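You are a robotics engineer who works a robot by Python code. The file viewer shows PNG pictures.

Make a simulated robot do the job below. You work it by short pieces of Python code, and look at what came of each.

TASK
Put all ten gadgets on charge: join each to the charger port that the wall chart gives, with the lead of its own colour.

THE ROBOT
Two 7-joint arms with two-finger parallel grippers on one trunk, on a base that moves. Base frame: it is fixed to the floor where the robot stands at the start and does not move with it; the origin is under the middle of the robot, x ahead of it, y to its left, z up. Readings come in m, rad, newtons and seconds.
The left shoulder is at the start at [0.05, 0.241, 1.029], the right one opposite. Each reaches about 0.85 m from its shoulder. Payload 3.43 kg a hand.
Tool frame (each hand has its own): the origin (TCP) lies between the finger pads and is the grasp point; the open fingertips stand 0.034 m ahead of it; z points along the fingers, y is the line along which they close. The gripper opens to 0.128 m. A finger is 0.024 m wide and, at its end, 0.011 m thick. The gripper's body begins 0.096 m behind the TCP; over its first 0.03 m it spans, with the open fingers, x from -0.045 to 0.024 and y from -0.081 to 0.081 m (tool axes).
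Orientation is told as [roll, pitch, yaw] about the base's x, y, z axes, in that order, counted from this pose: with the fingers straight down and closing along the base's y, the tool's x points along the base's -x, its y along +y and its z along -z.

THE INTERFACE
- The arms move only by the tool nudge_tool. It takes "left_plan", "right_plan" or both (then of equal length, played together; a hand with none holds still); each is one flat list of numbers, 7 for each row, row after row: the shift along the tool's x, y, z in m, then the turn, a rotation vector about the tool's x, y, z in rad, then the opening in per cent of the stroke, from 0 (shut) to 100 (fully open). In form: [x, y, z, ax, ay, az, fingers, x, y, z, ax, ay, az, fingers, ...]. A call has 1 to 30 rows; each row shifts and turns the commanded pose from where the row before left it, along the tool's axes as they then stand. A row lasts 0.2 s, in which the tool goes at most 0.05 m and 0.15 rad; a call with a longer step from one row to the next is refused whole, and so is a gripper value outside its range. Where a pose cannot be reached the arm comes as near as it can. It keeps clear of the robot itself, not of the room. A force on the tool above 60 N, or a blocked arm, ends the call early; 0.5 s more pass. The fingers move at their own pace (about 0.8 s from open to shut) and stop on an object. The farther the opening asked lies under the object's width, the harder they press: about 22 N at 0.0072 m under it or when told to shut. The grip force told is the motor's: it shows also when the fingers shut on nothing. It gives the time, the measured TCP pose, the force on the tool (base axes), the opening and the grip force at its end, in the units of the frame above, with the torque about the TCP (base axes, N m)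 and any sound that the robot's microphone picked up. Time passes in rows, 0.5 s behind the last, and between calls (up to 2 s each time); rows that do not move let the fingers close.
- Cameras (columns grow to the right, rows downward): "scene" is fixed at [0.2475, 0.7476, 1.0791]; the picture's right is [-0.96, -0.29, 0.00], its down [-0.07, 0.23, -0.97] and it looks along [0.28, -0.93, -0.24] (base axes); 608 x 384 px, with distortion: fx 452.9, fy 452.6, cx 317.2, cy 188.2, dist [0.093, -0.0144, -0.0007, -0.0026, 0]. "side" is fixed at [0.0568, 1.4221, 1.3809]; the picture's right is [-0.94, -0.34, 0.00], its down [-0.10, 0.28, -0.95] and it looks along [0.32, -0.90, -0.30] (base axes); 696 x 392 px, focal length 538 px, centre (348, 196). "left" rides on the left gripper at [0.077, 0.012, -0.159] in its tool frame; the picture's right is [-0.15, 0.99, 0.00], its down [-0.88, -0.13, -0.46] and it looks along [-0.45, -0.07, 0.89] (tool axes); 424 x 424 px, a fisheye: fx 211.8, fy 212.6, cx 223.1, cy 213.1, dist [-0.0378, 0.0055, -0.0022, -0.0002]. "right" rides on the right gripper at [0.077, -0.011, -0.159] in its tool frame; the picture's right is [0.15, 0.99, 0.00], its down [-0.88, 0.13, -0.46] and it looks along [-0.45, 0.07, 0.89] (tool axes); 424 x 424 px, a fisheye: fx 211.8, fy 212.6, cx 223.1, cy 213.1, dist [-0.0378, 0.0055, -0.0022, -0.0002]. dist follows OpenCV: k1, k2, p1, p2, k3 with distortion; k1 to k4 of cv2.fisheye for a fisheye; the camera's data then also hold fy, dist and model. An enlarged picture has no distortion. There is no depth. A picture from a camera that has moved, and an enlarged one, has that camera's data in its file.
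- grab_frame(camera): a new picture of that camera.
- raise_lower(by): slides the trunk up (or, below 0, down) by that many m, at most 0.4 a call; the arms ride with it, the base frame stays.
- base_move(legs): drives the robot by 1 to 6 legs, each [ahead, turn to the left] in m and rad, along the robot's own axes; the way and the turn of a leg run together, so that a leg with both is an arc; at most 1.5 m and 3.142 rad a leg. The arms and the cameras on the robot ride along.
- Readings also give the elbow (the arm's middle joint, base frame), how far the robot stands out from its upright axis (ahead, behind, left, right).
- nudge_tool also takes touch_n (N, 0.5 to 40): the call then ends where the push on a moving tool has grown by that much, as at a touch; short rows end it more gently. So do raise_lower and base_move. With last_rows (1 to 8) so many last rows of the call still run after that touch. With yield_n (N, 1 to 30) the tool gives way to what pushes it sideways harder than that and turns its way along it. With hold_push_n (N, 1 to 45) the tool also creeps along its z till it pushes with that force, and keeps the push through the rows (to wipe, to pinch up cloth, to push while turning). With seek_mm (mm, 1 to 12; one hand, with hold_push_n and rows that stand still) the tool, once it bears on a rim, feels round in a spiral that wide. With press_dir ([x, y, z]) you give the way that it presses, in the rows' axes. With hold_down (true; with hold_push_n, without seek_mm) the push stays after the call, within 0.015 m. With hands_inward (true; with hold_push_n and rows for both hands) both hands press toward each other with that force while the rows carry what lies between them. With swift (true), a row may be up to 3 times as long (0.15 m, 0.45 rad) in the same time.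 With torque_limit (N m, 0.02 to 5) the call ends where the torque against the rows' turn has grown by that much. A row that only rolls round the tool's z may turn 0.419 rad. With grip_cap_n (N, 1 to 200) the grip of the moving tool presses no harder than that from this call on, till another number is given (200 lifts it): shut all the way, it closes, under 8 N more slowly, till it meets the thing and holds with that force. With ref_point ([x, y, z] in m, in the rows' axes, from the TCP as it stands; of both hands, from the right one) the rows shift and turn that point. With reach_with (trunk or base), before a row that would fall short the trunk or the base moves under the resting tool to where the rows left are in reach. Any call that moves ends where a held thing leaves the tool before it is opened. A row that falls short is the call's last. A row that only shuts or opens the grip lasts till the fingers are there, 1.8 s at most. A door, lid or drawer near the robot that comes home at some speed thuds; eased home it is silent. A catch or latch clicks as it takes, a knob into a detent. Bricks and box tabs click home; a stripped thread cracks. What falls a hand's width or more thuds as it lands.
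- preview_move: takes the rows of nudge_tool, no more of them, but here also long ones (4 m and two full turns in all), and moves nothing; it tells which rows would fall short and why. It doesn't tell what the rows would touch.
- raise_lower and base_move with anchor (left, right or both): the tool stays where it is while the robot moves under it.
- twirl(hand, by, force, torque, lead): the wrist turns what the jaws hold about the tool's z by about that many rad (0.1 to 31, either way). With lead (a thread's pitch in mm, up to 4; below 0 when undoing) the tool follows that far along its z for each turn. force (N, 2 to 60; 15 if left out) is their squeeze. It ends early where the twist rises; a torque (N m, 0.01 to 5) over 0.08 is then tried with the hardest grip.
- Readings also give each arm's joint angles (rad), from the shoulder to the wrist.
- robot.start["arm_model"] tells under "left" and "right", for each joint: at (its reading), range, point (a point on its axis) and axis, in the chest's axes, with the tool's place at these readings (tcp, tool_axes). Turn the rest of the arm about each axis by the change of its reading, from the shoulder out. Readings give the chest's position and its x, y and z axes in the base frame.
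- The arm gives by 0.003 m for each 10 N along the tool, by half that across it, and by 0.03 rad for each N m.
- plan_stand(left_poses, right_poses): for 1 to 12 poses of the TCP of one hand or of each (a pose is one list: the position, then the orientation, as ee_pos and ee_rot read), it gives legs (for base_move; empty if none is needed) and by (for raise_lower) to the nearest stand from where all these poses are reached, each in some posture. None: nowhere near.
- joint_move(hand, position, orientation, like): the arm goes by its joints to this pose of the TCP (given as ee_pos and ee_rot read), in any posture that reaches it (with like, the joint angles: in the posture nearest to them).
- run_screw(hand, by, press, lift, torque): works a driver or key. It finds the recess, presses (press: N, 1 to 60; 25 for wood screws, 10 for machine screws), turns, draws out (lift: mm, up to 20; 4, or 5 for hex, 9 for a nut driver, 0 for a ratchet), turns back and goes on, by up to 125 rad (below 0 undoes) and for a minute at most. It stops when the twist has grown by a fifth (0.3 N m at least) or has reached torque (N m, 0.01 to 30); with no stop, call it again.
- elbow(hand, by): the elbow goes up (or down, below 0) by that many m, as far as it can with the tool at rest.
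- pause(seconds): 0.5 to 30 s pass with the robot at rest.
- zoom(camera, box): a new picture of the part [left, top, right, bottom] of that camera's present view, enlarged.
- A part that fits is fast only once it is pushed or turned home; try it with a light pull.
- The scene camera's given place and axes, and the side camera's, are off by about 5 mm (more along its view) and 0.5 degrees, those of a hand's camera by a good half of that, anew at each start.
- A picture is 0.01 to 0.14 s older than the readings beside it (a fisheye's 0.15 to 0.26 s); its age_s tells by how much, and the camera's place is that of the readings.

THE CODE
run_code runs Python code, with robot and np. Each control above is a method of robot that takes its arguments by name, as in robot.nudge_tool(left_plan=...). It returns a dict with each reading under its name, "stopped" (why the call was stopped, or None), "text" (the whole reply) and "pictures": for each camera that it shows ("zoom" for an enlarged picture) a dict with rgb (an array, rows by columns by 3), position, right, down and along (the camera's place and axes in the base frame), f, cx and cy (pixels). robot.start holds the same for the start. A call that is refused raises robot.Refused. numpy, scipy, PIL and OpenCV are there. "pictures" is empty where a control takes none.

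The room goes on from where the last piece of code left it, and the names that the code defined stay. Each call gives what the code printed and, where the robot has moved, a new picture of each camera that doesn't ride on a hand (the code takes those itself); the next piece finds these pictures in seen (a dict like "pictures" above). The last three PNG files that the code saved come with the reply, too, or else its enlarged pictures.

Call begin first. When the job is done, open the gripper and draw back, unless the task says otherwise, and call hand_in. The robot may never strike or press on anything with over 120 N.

Request:
begin()

```text
The code runs in /workdir/runs/start0.
clock: 0.0
left_ee_pos: [0.4739, 0.085, 1.1162]
left_ee_rot: [-0.001, 0.001, 0.003]
left_force: [0.0, -0.1, -0.2]
left_wrist_torque: [0.01, -0.01, 0.01]
left_gripper_width: 0.128
left_grip_force: 0.0
left_joint angles: [2.22, 0.208, -1.567, 1.0, -1.077, 2.011, -2.234]
left_elbow: [0.2945, 0.2858, 1.2147]
right_ee_pos: [0.3092, -0.2072, 1.0655]
right_ee_rot: [0.002, 0.0, 0.001]
right_force: [-0.3, 0.6, -0.4]
right_wrist_torque: [0.0, -0.02, 0.03]
right_gripper_width: 0.1279
right_grip_force: 0.2
right_joint angles: [-0.093, 2.519, 0.709, 1.937, 2.616, -1.569, 0.78]
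right_elbow: [0.0906, -0.4118, 1.2878]
trunk travel left (down, up): [-0.2, 0.201]
robot x, y, heading: [0.0026, 0.0022, -0.002]
stands out: [0.521, 0.28, 0.348, 0.484]
chest position: [0.0008, 0.0006, 1.0292]
chest axes: [[1.0, 0.0, 0.0], [0.0, 1.0, 0.0], [0.0, 0.0, 1.0]]
at 0 s; pictures: scene, side
```

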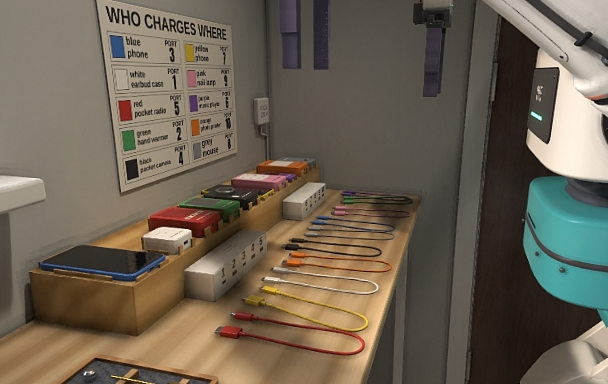

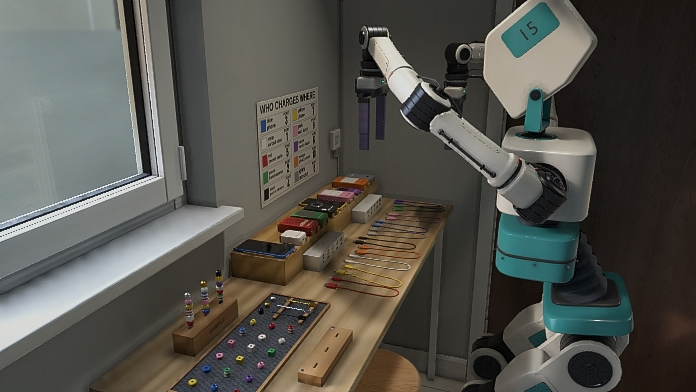

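```python
import json
print(robot.start.keys())
print(json.dumps(robot.start["arm_model"],default=lambda o: np.array(o).tolist()))
from PIL import Image
def save(p,name,scale=1):
    im=Image.fromarray(np.asarray(p['rgb']).astype(np.uint8))
    if scale!=1: im=im.resize((int(im.width*scale),int(im.height*scale)),Image.LANCZOS)
    im.save(name)
r=robot.zoom(camera="scene",box=[90,0,250,195]); save(r['pictures']['zoom'],'z1.png')
print({k:v for k,v in r['pictures']['zoom'].items() if k!='rgb'}, r['pictures']['zoom']['rgb'].shape)
r=robot.grab_frame(camera="left"); save(r['pictures']['left'],'l.png',2)
print({k:v for k,v in r['pictures']['left'].items() if k!='rgb'})
r=robot.grab_frame(camera="right"); save(r['pictures']['right'],'r.png',2)
print(r['text'])
```

```text
dict_keys(['stopped', 'text', 'clock', 'left_ee_pos', 'left_ee_rot', 'left_force', 'left_wrist_torque', 'left_gripper_width', 'left_grip_force', 'left_joint angles', 'left_elbow', 'right_ee_pos', 'right_ee_rot', 'right_force', 'right_wrist_torque', 'right_gripper_width', 'right_grip_force', 'right_joint angles', 'right_elbow', 'trunk travel left (down, up)', 'robot x, y, heading', 'stands out', 'chest position', 'chest axes', 'pictures', 'arm_model'])
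{"left": {"at": [2.21988, 0.20717, -1.56818, 1.00025, -1.07652, 2.00992, -2.23385], "range": [[-1.15192, 2.96706], [-0.40143, 2.56563], [-2.56563, 2.56563], [0.03491, 2.51327], [-2.86234, 2.86234], [-2.00713, 2.00713], [-3.00197, 3.00197]], "point": [[0.05, 0.1767, 0.0], [0.05, 0.2411, 0.0], [0.1225, 0.2603, 0.055], [0.2949, 0.2853, 0.1859], [0.3598, 0.2309, 0.2354], [0.4736, 0.0856, 0.3223], [0.4736, 0.0856, 0.2673]], "axis": [[0.0, -1.0, 0.0], [-0.6044, 0.0, 0.7967], [-0.7796, -0.2056, -0.5915], [0.6049, -0.0026, -0.7963], [-0.5576, 0.7125, -0.4259], [0.7874, 0.6164, 0.0003], [-0.0007, 0.0004, 1.0]], "slides": [false, false, false, false, false, false, false], "tcp": [0.4738, 0.0855, 0.0863], "tool_axes": [[-1.0, -0.0012, -0.0007], [-0.0012, 1.0, -0.0004], [0.0007, -0.0004, -1.0]]}, "right": {"at": [-0.09268, 2.51886, 0.70913, 1.93784, 2.61695, -1.56835, 0.78034], "range": [[-1.15192, 2.96706], [-0.40143, 2.56563], [-2.56563, 2.56563], [0.03491, 2.51327], [-2.86234, 2.86234], [-2.00713, 2.00713], [-3.00197, 3.00197]], "point": [[0.05, -0.1768, 0.0], [0.05, -0.2412, 0.0], [0.057, -0.2954, 0.0752], [0.0891, -0.4114, 0.2569], [0.1645, -0.351, 0.2739], [0.3095, -0.2076, 0.2734], [0.3095, -0.2076, 0.2184]], "axis": [[0.0, -1.0, 0.0], [-0.9957, 0.0, 0.0926], [0.0752, -0.5833, 0.8088], [-0.6075, 0.6164, 0.501], [0.7111, 0.703, -0.0027], [0.703, -0.7111, -0.0002], [-0.0003, -0.0001, -1.0]], "slides": [false, false, false, false, false, false, false], "tcp": [0.3095, -0.2076, 0.0374], "tool_axes": [[-1.0, 0.0007, 0.0003], [0.0007, 1.0, -0.0001], [-0.0003, -0.0001, -1.0]]}}
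{'position': array([0.2475, 0.7476, 1.0791]), 'right': array([-0.9562, -0.2926,  0.    ]), 'down': array([-0.0716,  0.2339, -0.9696]), 'along': array([ 0.2837, -0.9272, -0.2446]), 'f': 907.3, 'cx': 591.7, 'cy': 370.3, 'age_s': 0.099} (384, 608, 3)
{'position': array([0.396 , 0.0961, 1.2718]), 'right': array([ 1.438e-01,  9.896e-01, -5.000e-04]), 'down': array([ 0.8799, -0.1276,  0.4576]), 'along': array([ 0.4528, -0.0662, -0.8892]), 'f': 211.8, 'cx': 223.1, 'cy': 213.1, 'fy': 212.6, 'dist': array([-0.0378,  0.0055, -0.0022, -0.0002]), 'model': 'fisheye', 'age_s': 0.201}
taken
at 0 s; pictures: z1.png, l.png, r.png
```

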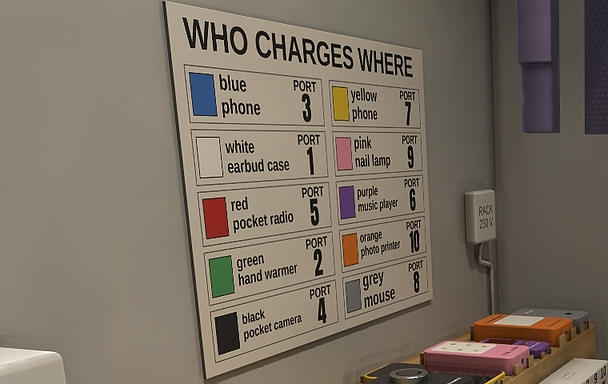

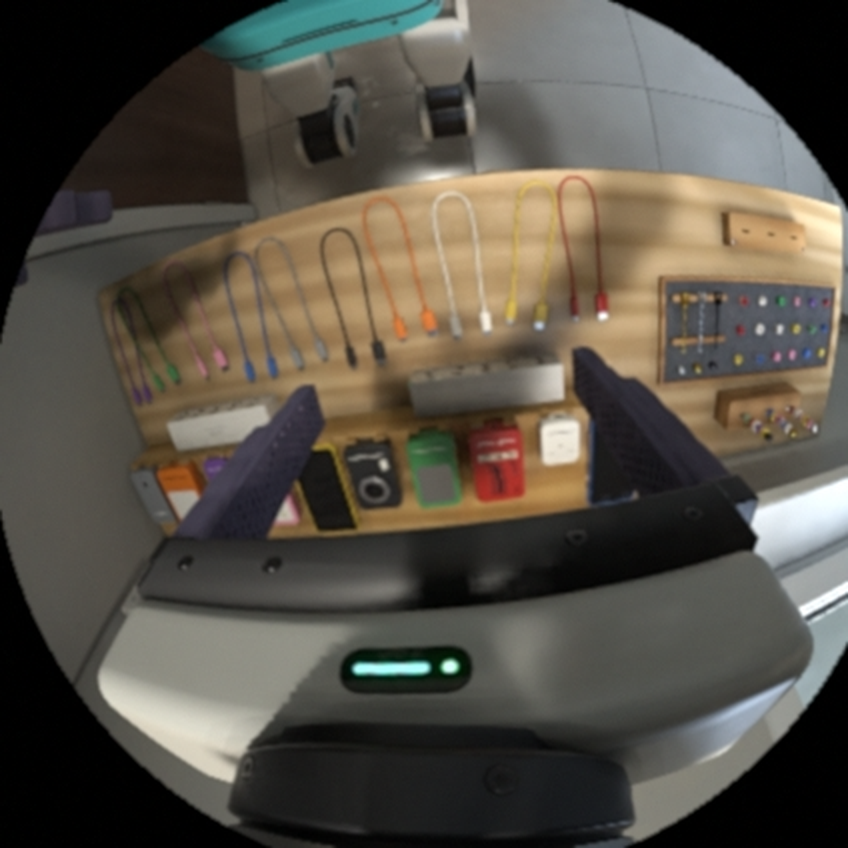

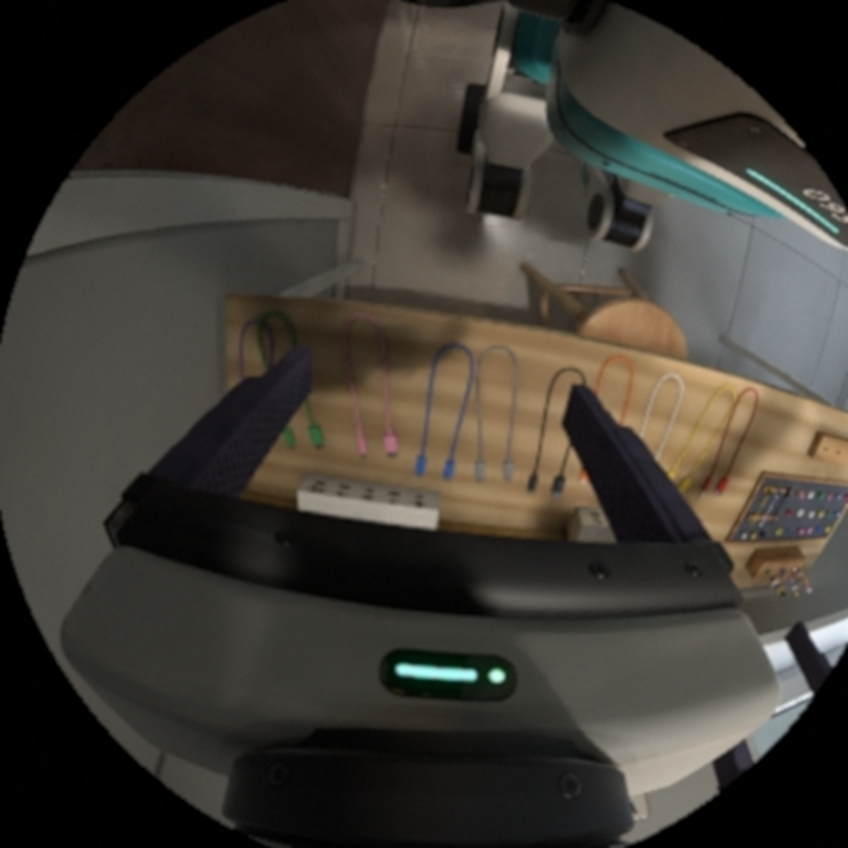

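```python
def Z(cam,box,name=None,scale=1):
    r=robot.zoom(camera=cam,box=[int(b) for b in box]); p=r['pictures']['zoom']
    if name: save(p,name,scale)
    return p
a=Z('scene',[180,40,245,165],'z1.png',1.5)
b=Z('scene',[170,220,290,305],'z2.png',2)
c=Z('scene',[30,195,230,320],'z3.png',2)
```

```text
at 0 s; pictures: z1.png, z2.png, z3.png
```

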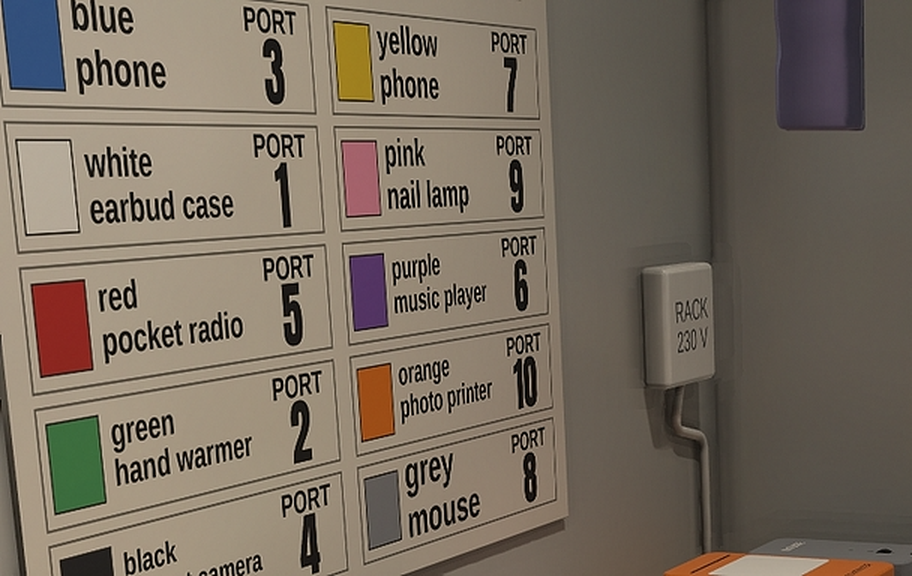

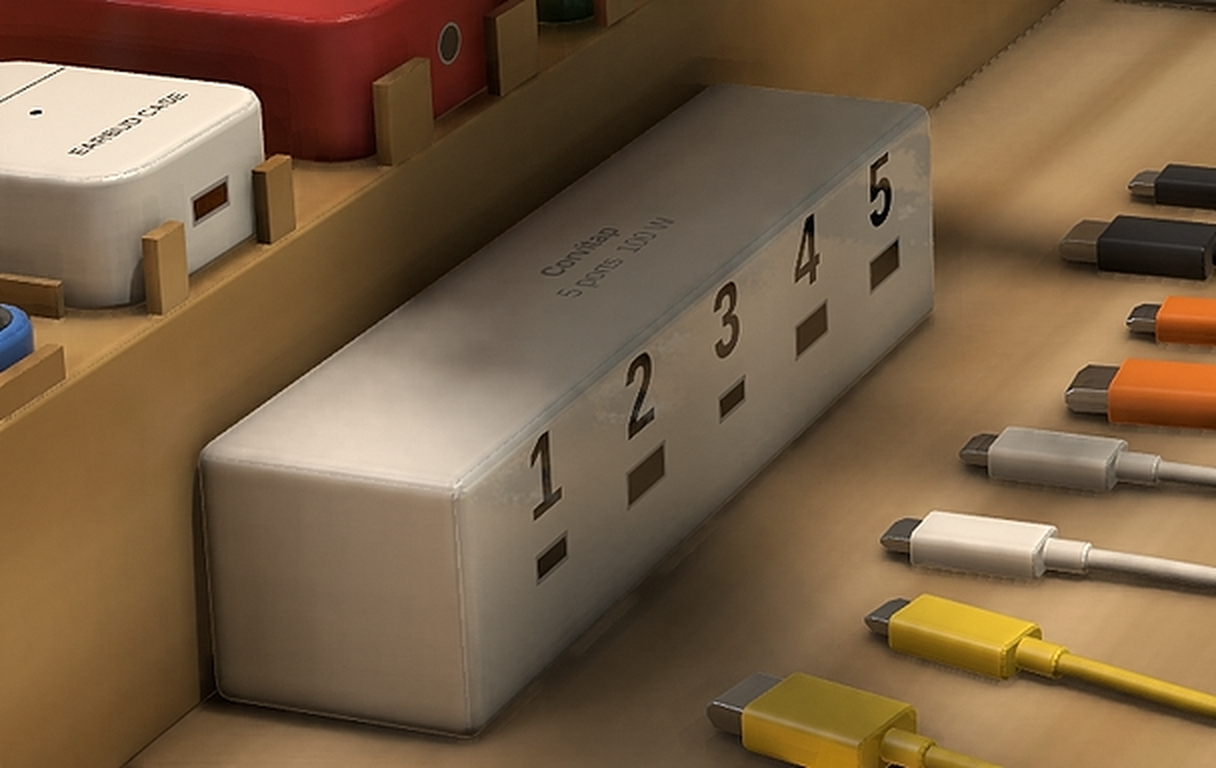

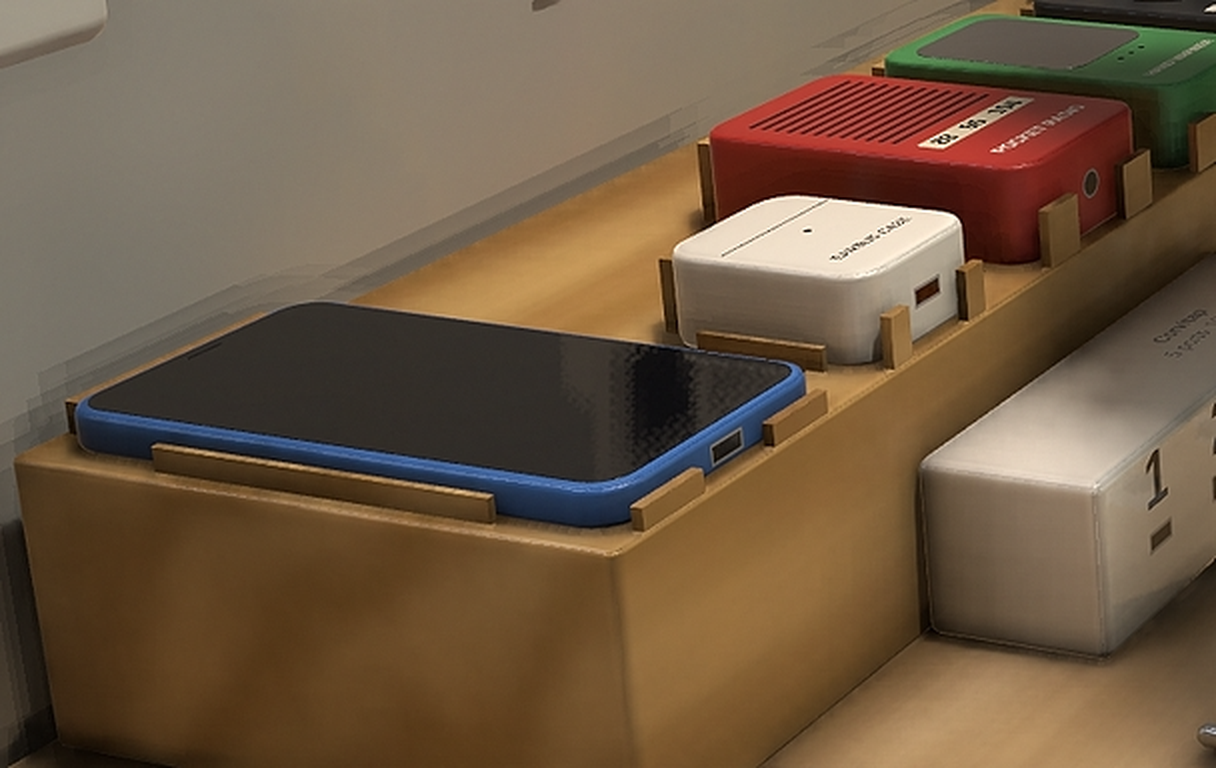

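```python
a=Z('scene',[205,275,305,345],'z1.png',2)
b=Z('scene',[255,220,355,290],'z2.png',2)
c=Z('scene',[270,170,375,235],'z3.png',2)
```

```text
at 0 s; pictures: z1.png, z2.png, z3.png
```

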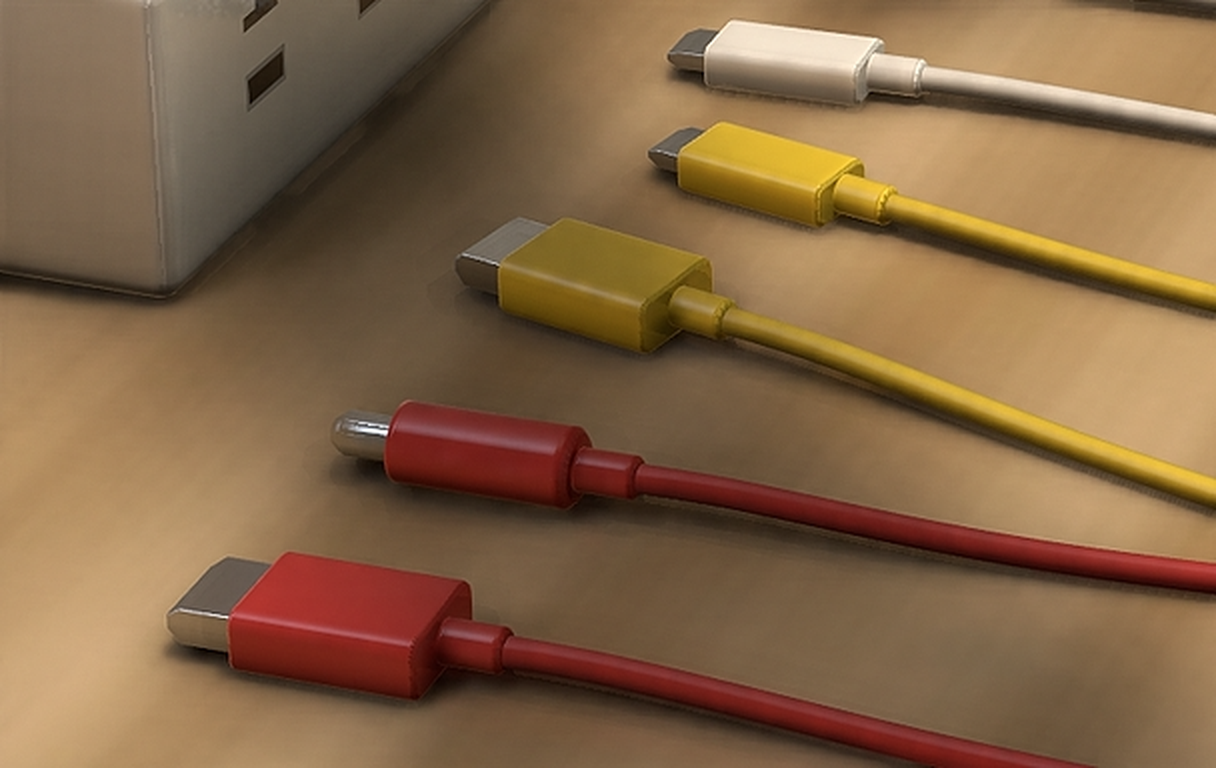

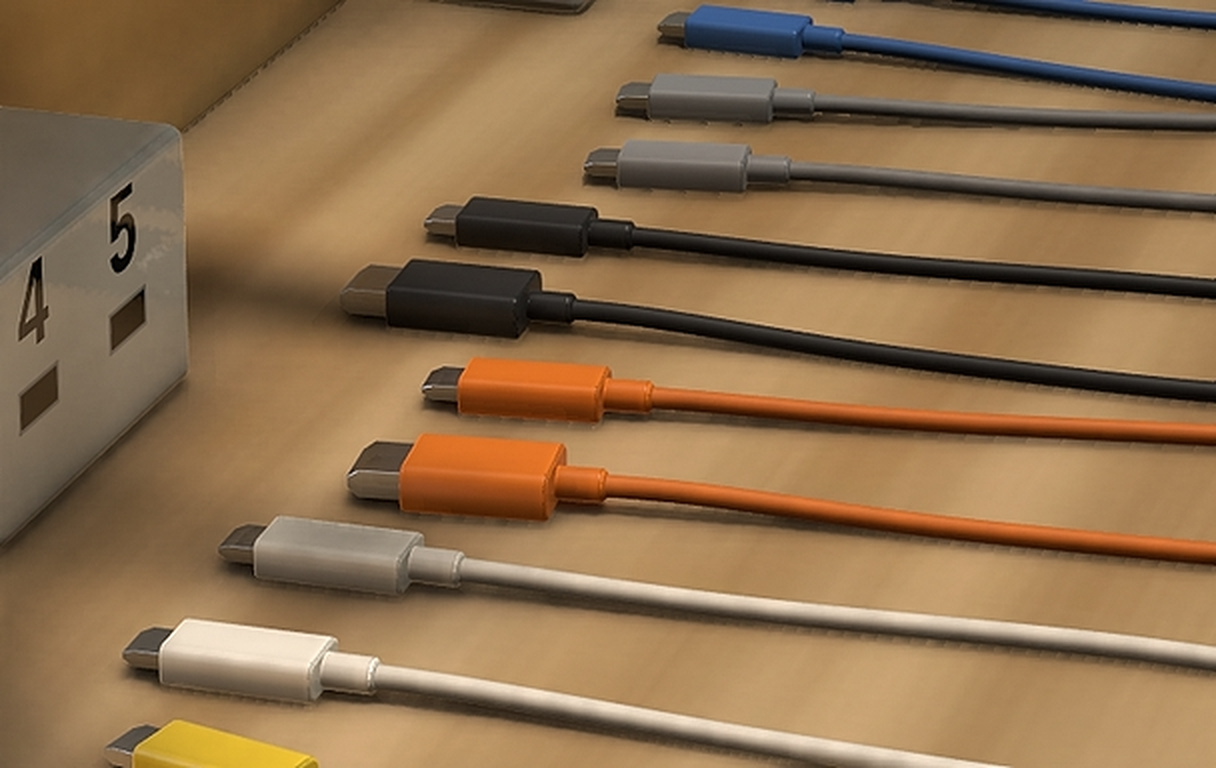

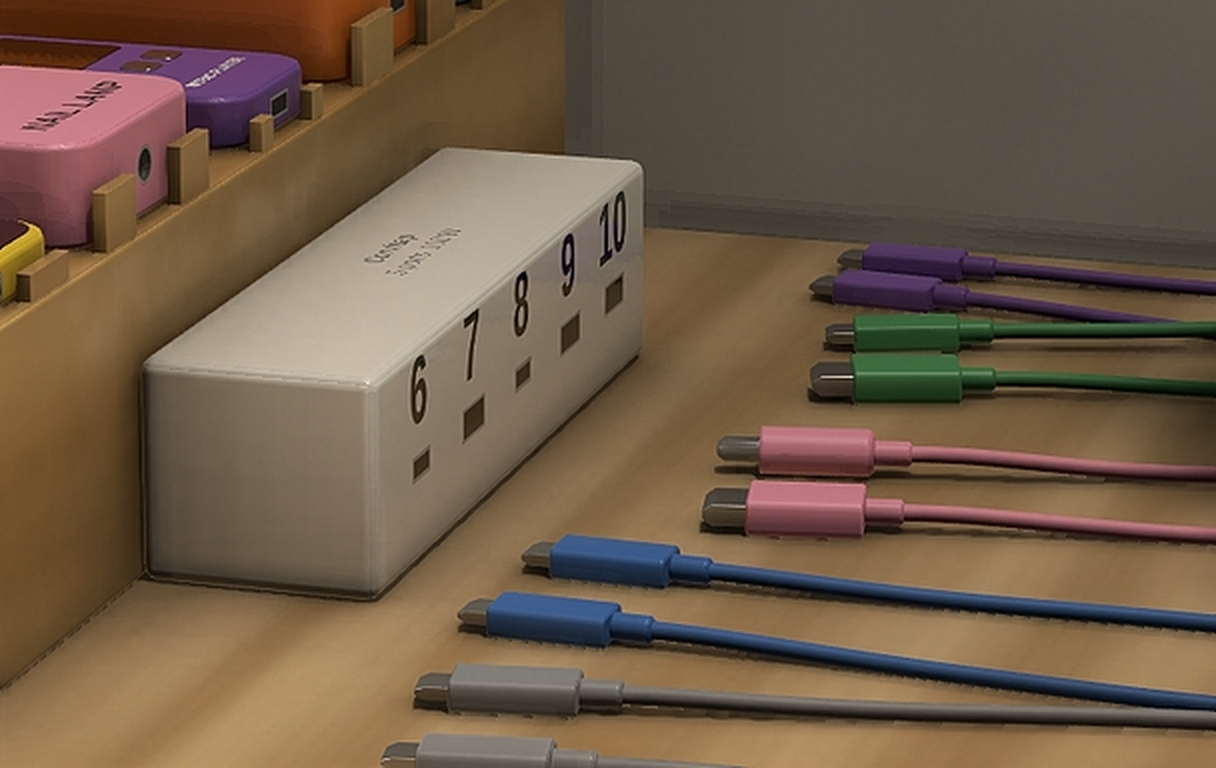

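```python
import time, cv2
from scipy.spatial.transform import Rotation as Rot
np.set_printoptions(precision=4,suppress=True,linewidth=160)
R0=np.diag([-1.,1,-1])
def rpy2R(r): return Rot.from_euler('xyz',r).as_matrix()@R0
def R2rpy(R): return Rot.from_matrix(R@R0.T).as_euler('xyz')
def camR(p):
    M=np.array([p['right'],p['down'],p['along']],float).T
    u,s,vt=np.linalg.svd(M); return u@vt
def ray(p,uv):
    uv=np.atleast_2d(np.array(uv,float))
    K=np.array([[p['f'],0,p['cx']],[0,p.get('fy',p['f']),p['cy']],[0,0,1]])
    if p.get('model')=='fisheye': n=cv2.fisheye.undistortPoints(uv[:,None,:],K,np.array(p['dist']))[:,0]
    elif 'dist' in p: n=cv2.undistortPoints(uv[:,None,:],K,np.array(p['dist']))[:,0]
    else: n=(uv-[p['cx'],p['cy']])/[p['f'],p.get('fy',p['f'])]
    d=np.c_[n,np.ones(len(n))]@camR(p).T
    d/=np.linalg.norm(d,axis=1)[:,None]
    return d if len(d)>1 else d[0]
def proj(p,X):
    X=np.array(X,float); one=X.ndim==1; X=np.atleast_2d(X)
    c=(X-p['position'])@camR(p)
    K=np.array([[p['f'],0,p['cx']],[0,p.get('fy',p['f']),p['cy']],[0,0,1]])
    if p.get('model')=='fisheye':
        r=np.hypot(c[:,0],c[:,1]); th=np.arctan2(r,c[:,2]); k=p['dist']
        td=th*(1+k[0]*th**2+k[1]*th**4+k[2]*th**6+k[3]*th**8)
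        uv=c[:,:2]/np.maximum(r,1e-12)[:,None]*td[:,None]*[K[0,0],K[1,1]]+[K[0,2],K[1,2]]
    elif 'dist' in p: uv=cv2.projectPoints(c[:,None,:],np.zeros(3),np.zeros(3),K,np.array(p['dist']))[0][:,0]
    else: uv=c[:,:2]/c[:,2:]*[K[0,0],K[1,1]]+[K[0,2],K[1,2]]
    return uv[0] if one else uv
def onplane(p,uv,ax,val):
    d=ray(p,uv); o=np.array(p['position'])
    if d.ndim==1: return o+d*(val-o[ax])/d[ax]
    return o+d*((val-o[ax])/d[:,ax])[:,None]
def tri(obs):
    A=np.zeros((3,3));b=np.zeros(3)
    for p,uv in obs:
        d=ray(p,uv);M=np.eye(3)-np.outer(d,d);A+=M;b+=M@p['position']
    X=np.linalg.solve(A,b)
    return X,[np.round(proj(p,X)-uv,1) for p,uv in obs]
L0=robot.grab_frame(camera="left")['pictures']['left']; Rr0=robot.grab_frame(camera="right")['pictures']['right']
S0=robot.start['pictures']['scene']; D0=robot.start['pictures']['side']
print({k:v for k,v in S0.items() if k!='rgb'})
print('redA',tri([(S0,(231,332)),(L0,(301,151.5)),(Rr0,(361.5,242))]))
print('pinkA',tri([(S0,(339.5,212.5)),(L0,(110,178.5)),(Rr0,(195,221.5))]))
print('blackA',tri([(S0,(293,246.5)),(L0,(189,175)),(Rr0,(279,242))]))
p=Z('left',[180,130,320,260],'z1.png',2)
print({k:v for k,v in p.items() if k!='rgb'},p['rgb'].shape)
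```

```text
{'position': array([0.2475, 0.7476, 1.0791]), 'right': array([-0.9562, -0.2926,  0.    ]), 'down': array([-0.0716,  0.2339, -0.9696]), 'along': array([ 0.2837, -0.9272, -0.2446]), 'f': 452.9, 'cx': 317.2, 'cy': 188.2, 'fy': 452.6, 'dist': array([ 0.093 , -0.0144, -0.0007, -0.0026,  0.    ]), 'model': 'radial', 'age_s': 0.099}
redA (array([0.5084, 0.2793, 0.7571]), [array([-1.9, -0.1]), array([-0.6, -1.2]), array([0. , 0.4])])
pinkA (array([ 0.5007, -0.2486,  0.7587]), [array([-1.5,  0.8]), array([-1.9, -0.3]), array([ 1.2, -0.1])])
blackA (array([ 0.534 , -0.0165,  0.7577]), [array([-2.2,  0.4]), array([-1.7, -1.1]), array([0.8, 0.2])])
{'position': array([0.396 , 0.0961, 1.2718]), 'right': array([ 0.1438,  0.9896, -0.0005]), 'down': array([ 0.8799, -0.1276,  0.4576]), 'along': array([ 0.4528, -0.0662, -0.8892]), 'f': 564.5, 'cx': 123.7, 'cy': 270.9, 'age_s': 0.201} (424, 424, 3)
at 0 s; pictures: z1.png
```

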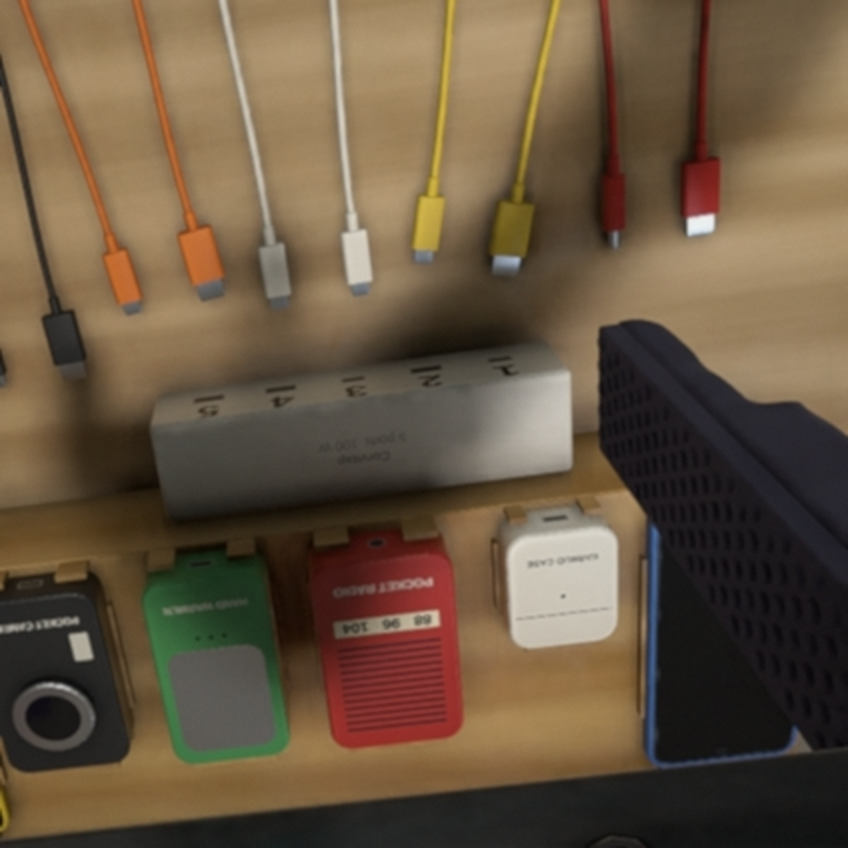

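```python
from PIL import ImageDraw
def ortho(p,z,xr,yr,res,grid=0.05):
    # picture: up=+x, left=+y
    xs=np.arange(xr[1],xr[0],-res); ys=np.arange(yr[1],yr[0],-res)
    X,Y=np.meshgrid(xs,ys,indexing='ij')
    uv=proj(p,np.c_[X.ravel(),Y.ravel(),np.full(X.size,z)]).reshape(X.shape+(2,)).astype(np.float32)
    im=cv2.remap(np.asarray(p['rgb']).astype(np.uint8),uv[...,0],uv[...,1],cv2.INTER_CUBIC)
    im=Image.fromarray(im)
    if grid:
        d=ImageDraw.Draw(im,'RGBA')
        for x in np.arange(np.ceil(xr[0]/grid)*grid,xr[1],grid):
            v=(xr[1]-x)/res; d.line([(0,v),(im.width,v)],fill=(0,255,255,70)); d.text((2,v),'%.3f'%x,fill=(0,255,255,255))
        for y in np.arange(np.ceil(yr[0]/grid)*grid,yr[1],grid):
            u=(yr[1]-y)/res; d.line([(u,0),(u,im.height)],fill=(0,255,255,70)); d.text((u+2,2),'%.3f'%y,fill=(0,255,255,255))
    return im
ortho(L0,0.755,(0.2,0.85),(-0.6,0.6),0.001).save('o1.png')
ortho(Rr0,0.755,(0.2,0.85),(-0.6,0.6),0.001).save('o2.png')
ortho(Rr0,0.1,(-0.2,0.7),(-0.7,0.6),0.0015,0.1).save('o3.png')
```

```text
at 0 s; pictures: o1.png, o2.png, o3.png
```

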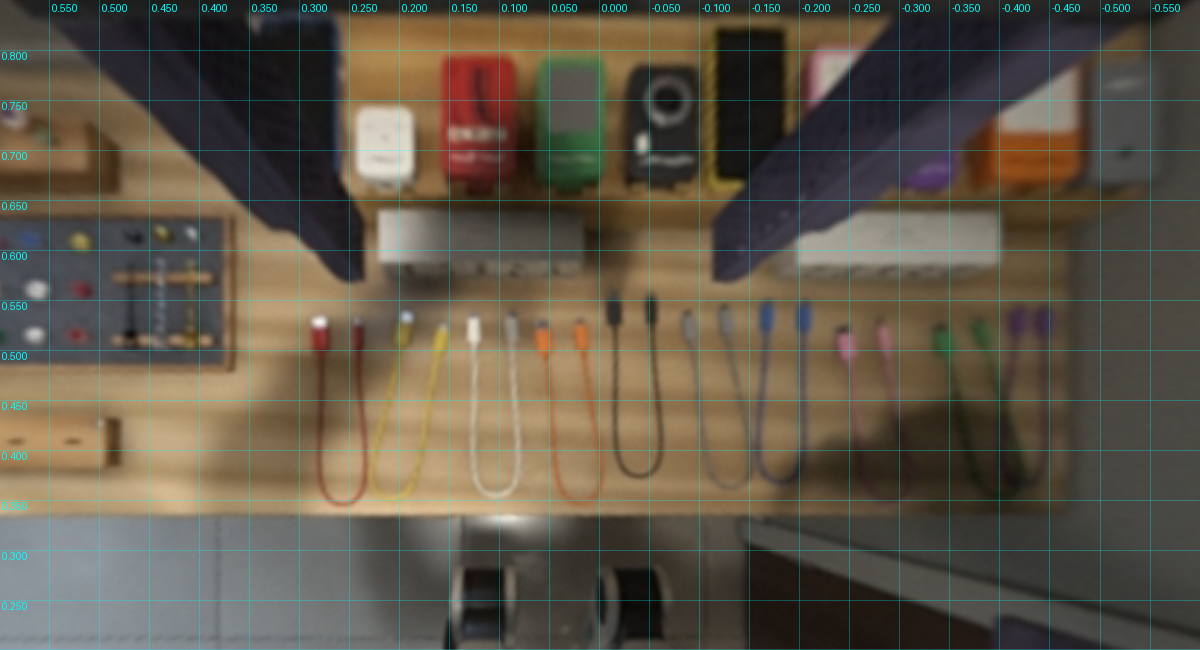

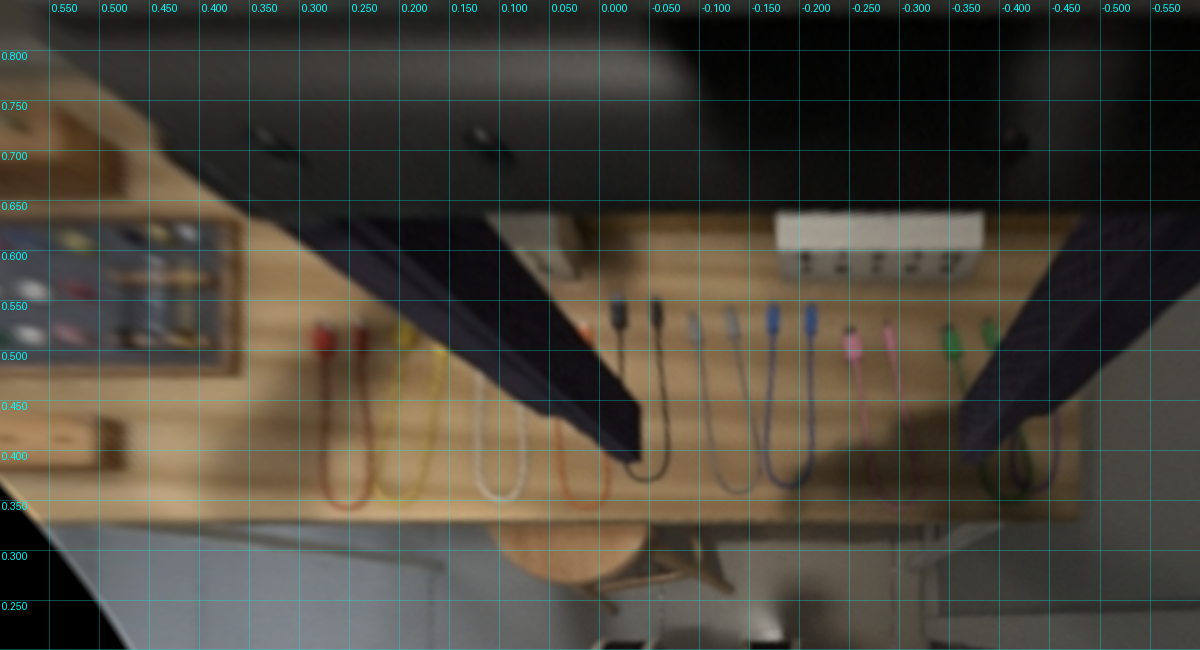

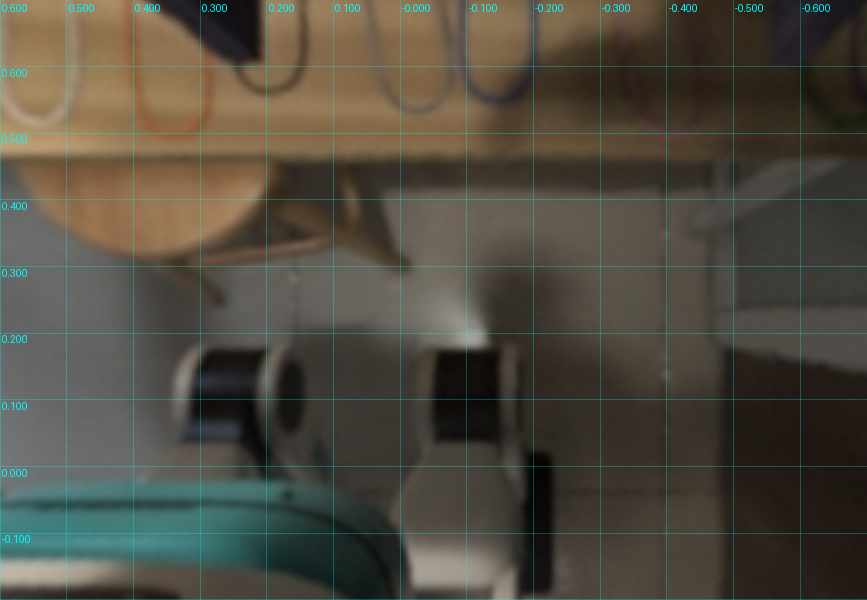

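```python
a=Z('side',[310,130,490,250],'z1.png',1.6)
b=Z('side',[330,0,520,170],'z2.png',1.6)
c=Z('right',[40,70,220,250],'z3.png',2)
```

```text
at 0 s; pictures: z1.png, z2.png, z3.png
```

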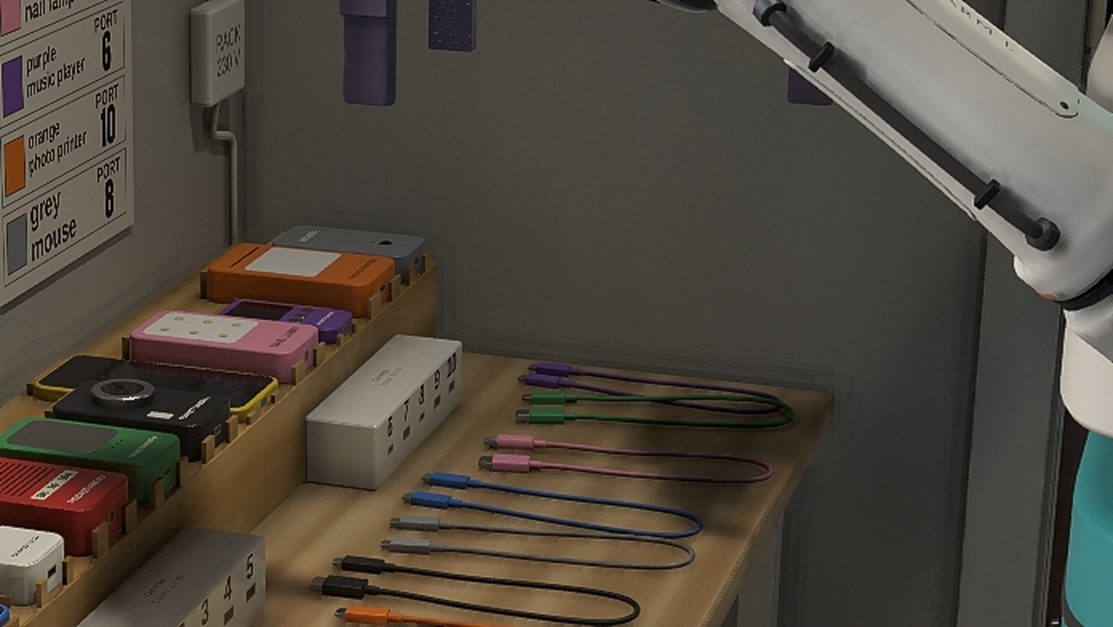

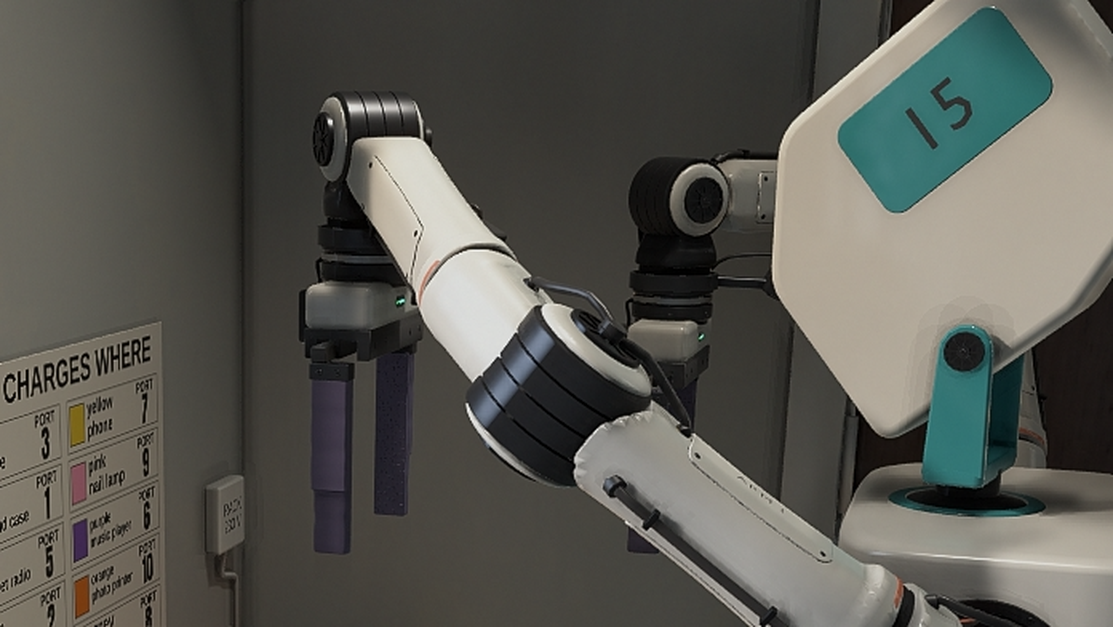

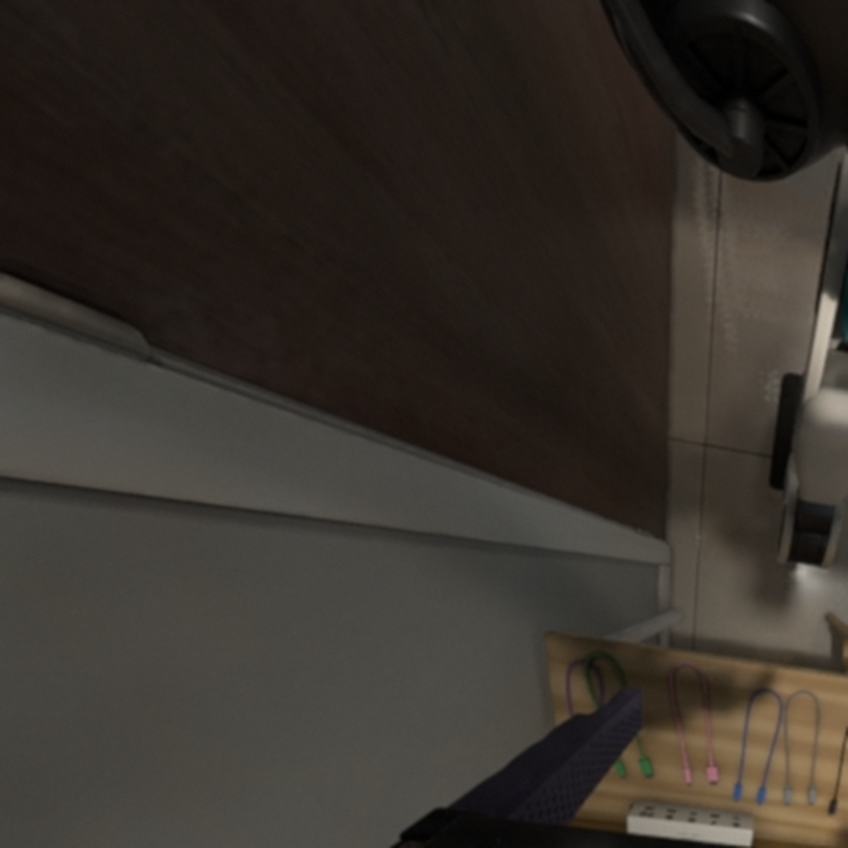

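```python
ST={'r':robot.start}
OPEN={'left':100.,'right':100.}
def upd(r):
    if 'left_ee_pos' in r: ST['r']=r
    return r
def pos(h): return np.array(ST['r'][h+'_ee_pos'],float)
def rotm(h): return rpy2R(ST['r'][h+'_ee_rot'])
def frc(h): return np.array(ST['r'][h+'_force'],float)
def pct(w): return float(np.clip(w/0.128*100,0,100))
def rows_between(p0,Ra,p1,Rb,op,step=0.03,astep=0.1,n=None):
    rv=Rot.from_matrix(Ra.T@Rb).as_rotvec()
    if n is None: n=int(max(1,np.ceil(np.linalg.norm(p1-p0)/step),np.ceil(np.linalg.norm(rv)/astep)))
    rows=[];Rc=Ra.copy();dR=Rot.from_rotvec(rv/n).as_matrix()
    for i in range(n):
        rows.append(list(Rc.T@((p1-p0)/n))+list(rv/n)+[op]); Rc=Rc@dR
    return rows
def flat(rows): return [float(v) for r in rows for v in r]
def nud(h,rows,**kw):
    r=upd(robot.nudge_tool(**{h+'_plan':flat(rows)},**kw)); OPEN[h]=rows[-1][6]
    return r
def show(h):
    r=ST['r']; print(h,'p',pos(h),'rpy',np.array(r[h+'_ee_rot']),'F',frc(h),'w',r[h+'_gripper_width'],'g',r[h+'_grip_force'],'elb',r[h+'_elbow'],'stop',r.get('stopped'))
r=upd(robot.nudge_tool(left_plan=[0,0,0,0,0,0,15],right_plan=[0,0,0,0,0,0,15])); OPEN={'left':15,'right':15}
print(r['text']); print(r['pictures'].keys())
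b=Z('side',[335,15,505,165],'z2.png',1.6)
save(robot.grab_frame(camera="left")['pictures']['left'],'l.png',2)
```

```text
clock: 1.6
left_ee_pos: [0.4738, 0.0847, 1.1161]
left_ee_rot: [-0.001, 0.001, 0.001]
left_force: [0.1, 0.3, -0.1]
left_mean force: [-0.12, 0.04, -0.07]
left_wrist_torque: [0.01, -0.01, 0.01]
left_gripper_width: 0.0196
left_grip_force: 0.0
left_joint angles: [2.22, 0.208, -1.567, 1.0, -1.077, 2.009, -2.234]
left_elbow: [0.2945, 0.2858, 1.2147]
right_ee_pos: [0.3091, -0.2072, 1.0655]
right_ee_rot: [0.002, 0.0, 0.001]
right_force: [-0.1, -0.7, 1.6]
right_mean force: [0.14, 0.01, 0.1]
right_wrist_torque: [0.01, 0.01, -0.01]
right_gripper_width: 0.0187
right_grip_force: 0.1
right_joint angles: [-0.093, 2.519, 0.709, 1.937, 2.616, -1.569, 0.78]
right_elbow: [0.0906, -0.4118, 1.2878]
left joints allow a turn about the tool's z of: [0.698, -5.585]
right joints allow a turn about the tool's z of: [2.269, -4.189]
trunk travel left (down, up): [-0.2, 0.201]
robot x, y, heading: [0.0026, 0.0022, -0.002]
stands out: [0.521, 0.28, 0.348, 0.484]
chest position: [0.0008, 0.0006, 1.0292]
chest axes: [[1.0, 0.0, 0.0], [0.0, 1.0, 0.0], [0.0, 0.0, 1.0]]
dict_keys([])
at 2 s; pictures: scene, side, z2.png, l.png
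```

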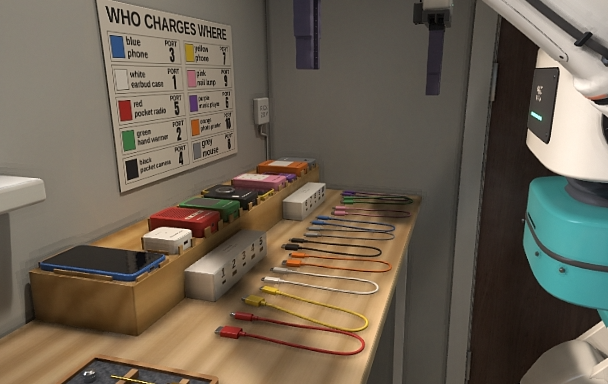

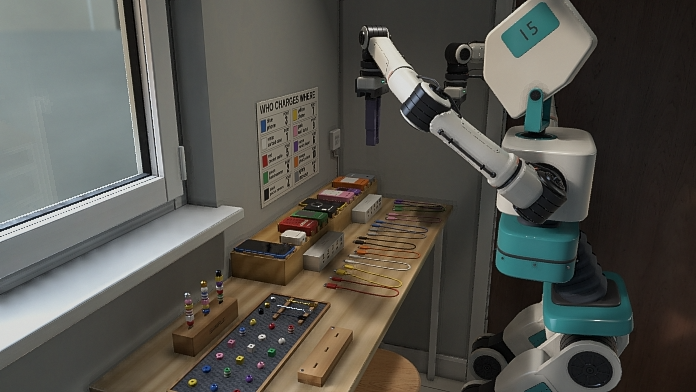

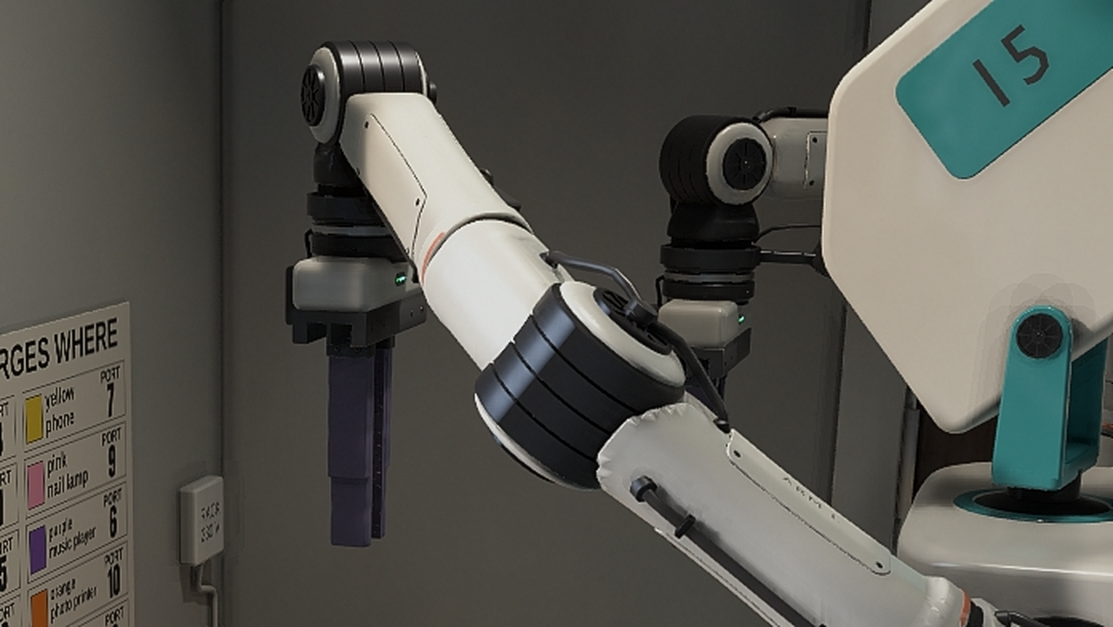

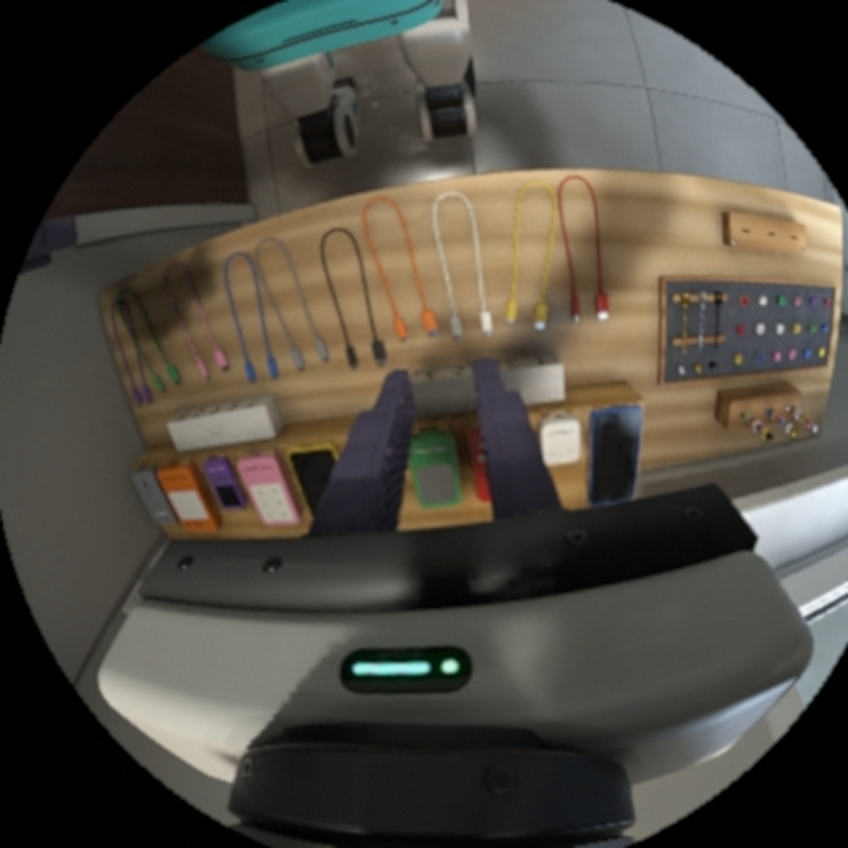

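```python
def prev(h,p,R=R0):
    rows=rows_between(pos(h),rotm(h),np.array(p,float),R,OPEN[h],n=1)
    return robot.preview_move(**{h+'_plan':flat(rows)})['text']
for h,p in [('left',[0.60,-0.045,0.86]),('left',[0.60,0.27,0.86]),('left',[0.55,0.03,0.80]),('left',[0.52,-0.2,0.79]),('right',[0.60,-0.045,0.86]),('right',[0.60,-0.42,0.86]),('right',[0.51,0.2,0.79]),('right',[0.55,0.15,0.80])]:
    print(h,p,prev(h,p))
print(robot.plan_stand(left_poses=[[0.61,-0.045,0.86,0,0,0],[0.61,0.27,0.86,0,0,0]],right_poses=[[0.61,-0.42,0.86,0,0,0],[0.61,-0.125,0.86,0,0,0]])['text'])
```

```text
left [0.6, -0.045, 0.86] left hand would fall short: row 1 (row 1: the arm would meet the robot's body; short by 0.029 m and 0.0 rad; no clear posture reaches the last pose from here; it does with the base 0.1 m ahead and 0.0 to the left; it does with the tool turned by [-0.192, -0.192, 0.0] rad about the base axes; with reach_with the robot looks for a place from which the rows are in reach)
left [0.6, 0.27, 0.86] every row is in reach
left [0.55, 0.03, 0.8] every row is in reach
left [0.52, -0.2, 0.79] left hand would fall short: row 1 (row 1: the arm would meet the robot's body; short by 0.132 m and 0.0 rad; no clear posture reaches the last pose from here; it does with the tool turned by [-0.367, -0.367, 0.0] rad about the base axes; with reach_with the robot looks for a place from which the rows are in reach)
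right [0.6, -0.045, 0.86] right hand would fall short: row 1 (row 1: joint 1, 2 at its end (1 is at the shoulder); short by 0.219 m and 0.017 rad; another posture of the arm reaches the last pose; with reach_with the robot looks for a place from which the rows are in reach)
right [0.6, -0.42, 0.86] every row is in reach
right [0.51, 0.2, 0.79] right hand would fall short: row 1 (row 1: joint 2 at its end (1 is at the shoulder); short by 0.407 m and 0.0 rad; no clear posture reaches the last pose from here; it does with the tool turned by [0.524, 0.0, 0.0] rad about the base axes; with reach_with the robot looks for a place from which the rows are in reach)
right [0.55, 0.15, 0.8] right hand would fall short: row 1 (row 1: joint 2 at its end (1 is at the shoulder); short by 0.376 m and 0.0 rad; no clear posture reaches the last pose from here; it does with the base 0.1 m ahead and 0.0 to the left; it does with the tool turned by [0.367, -0.367, 0.0] rad about the base axes; with reach_with the robot looks for a place from which the rows are in reach)
legs: None
by: None
at 2 s; pictures: scene, side
```

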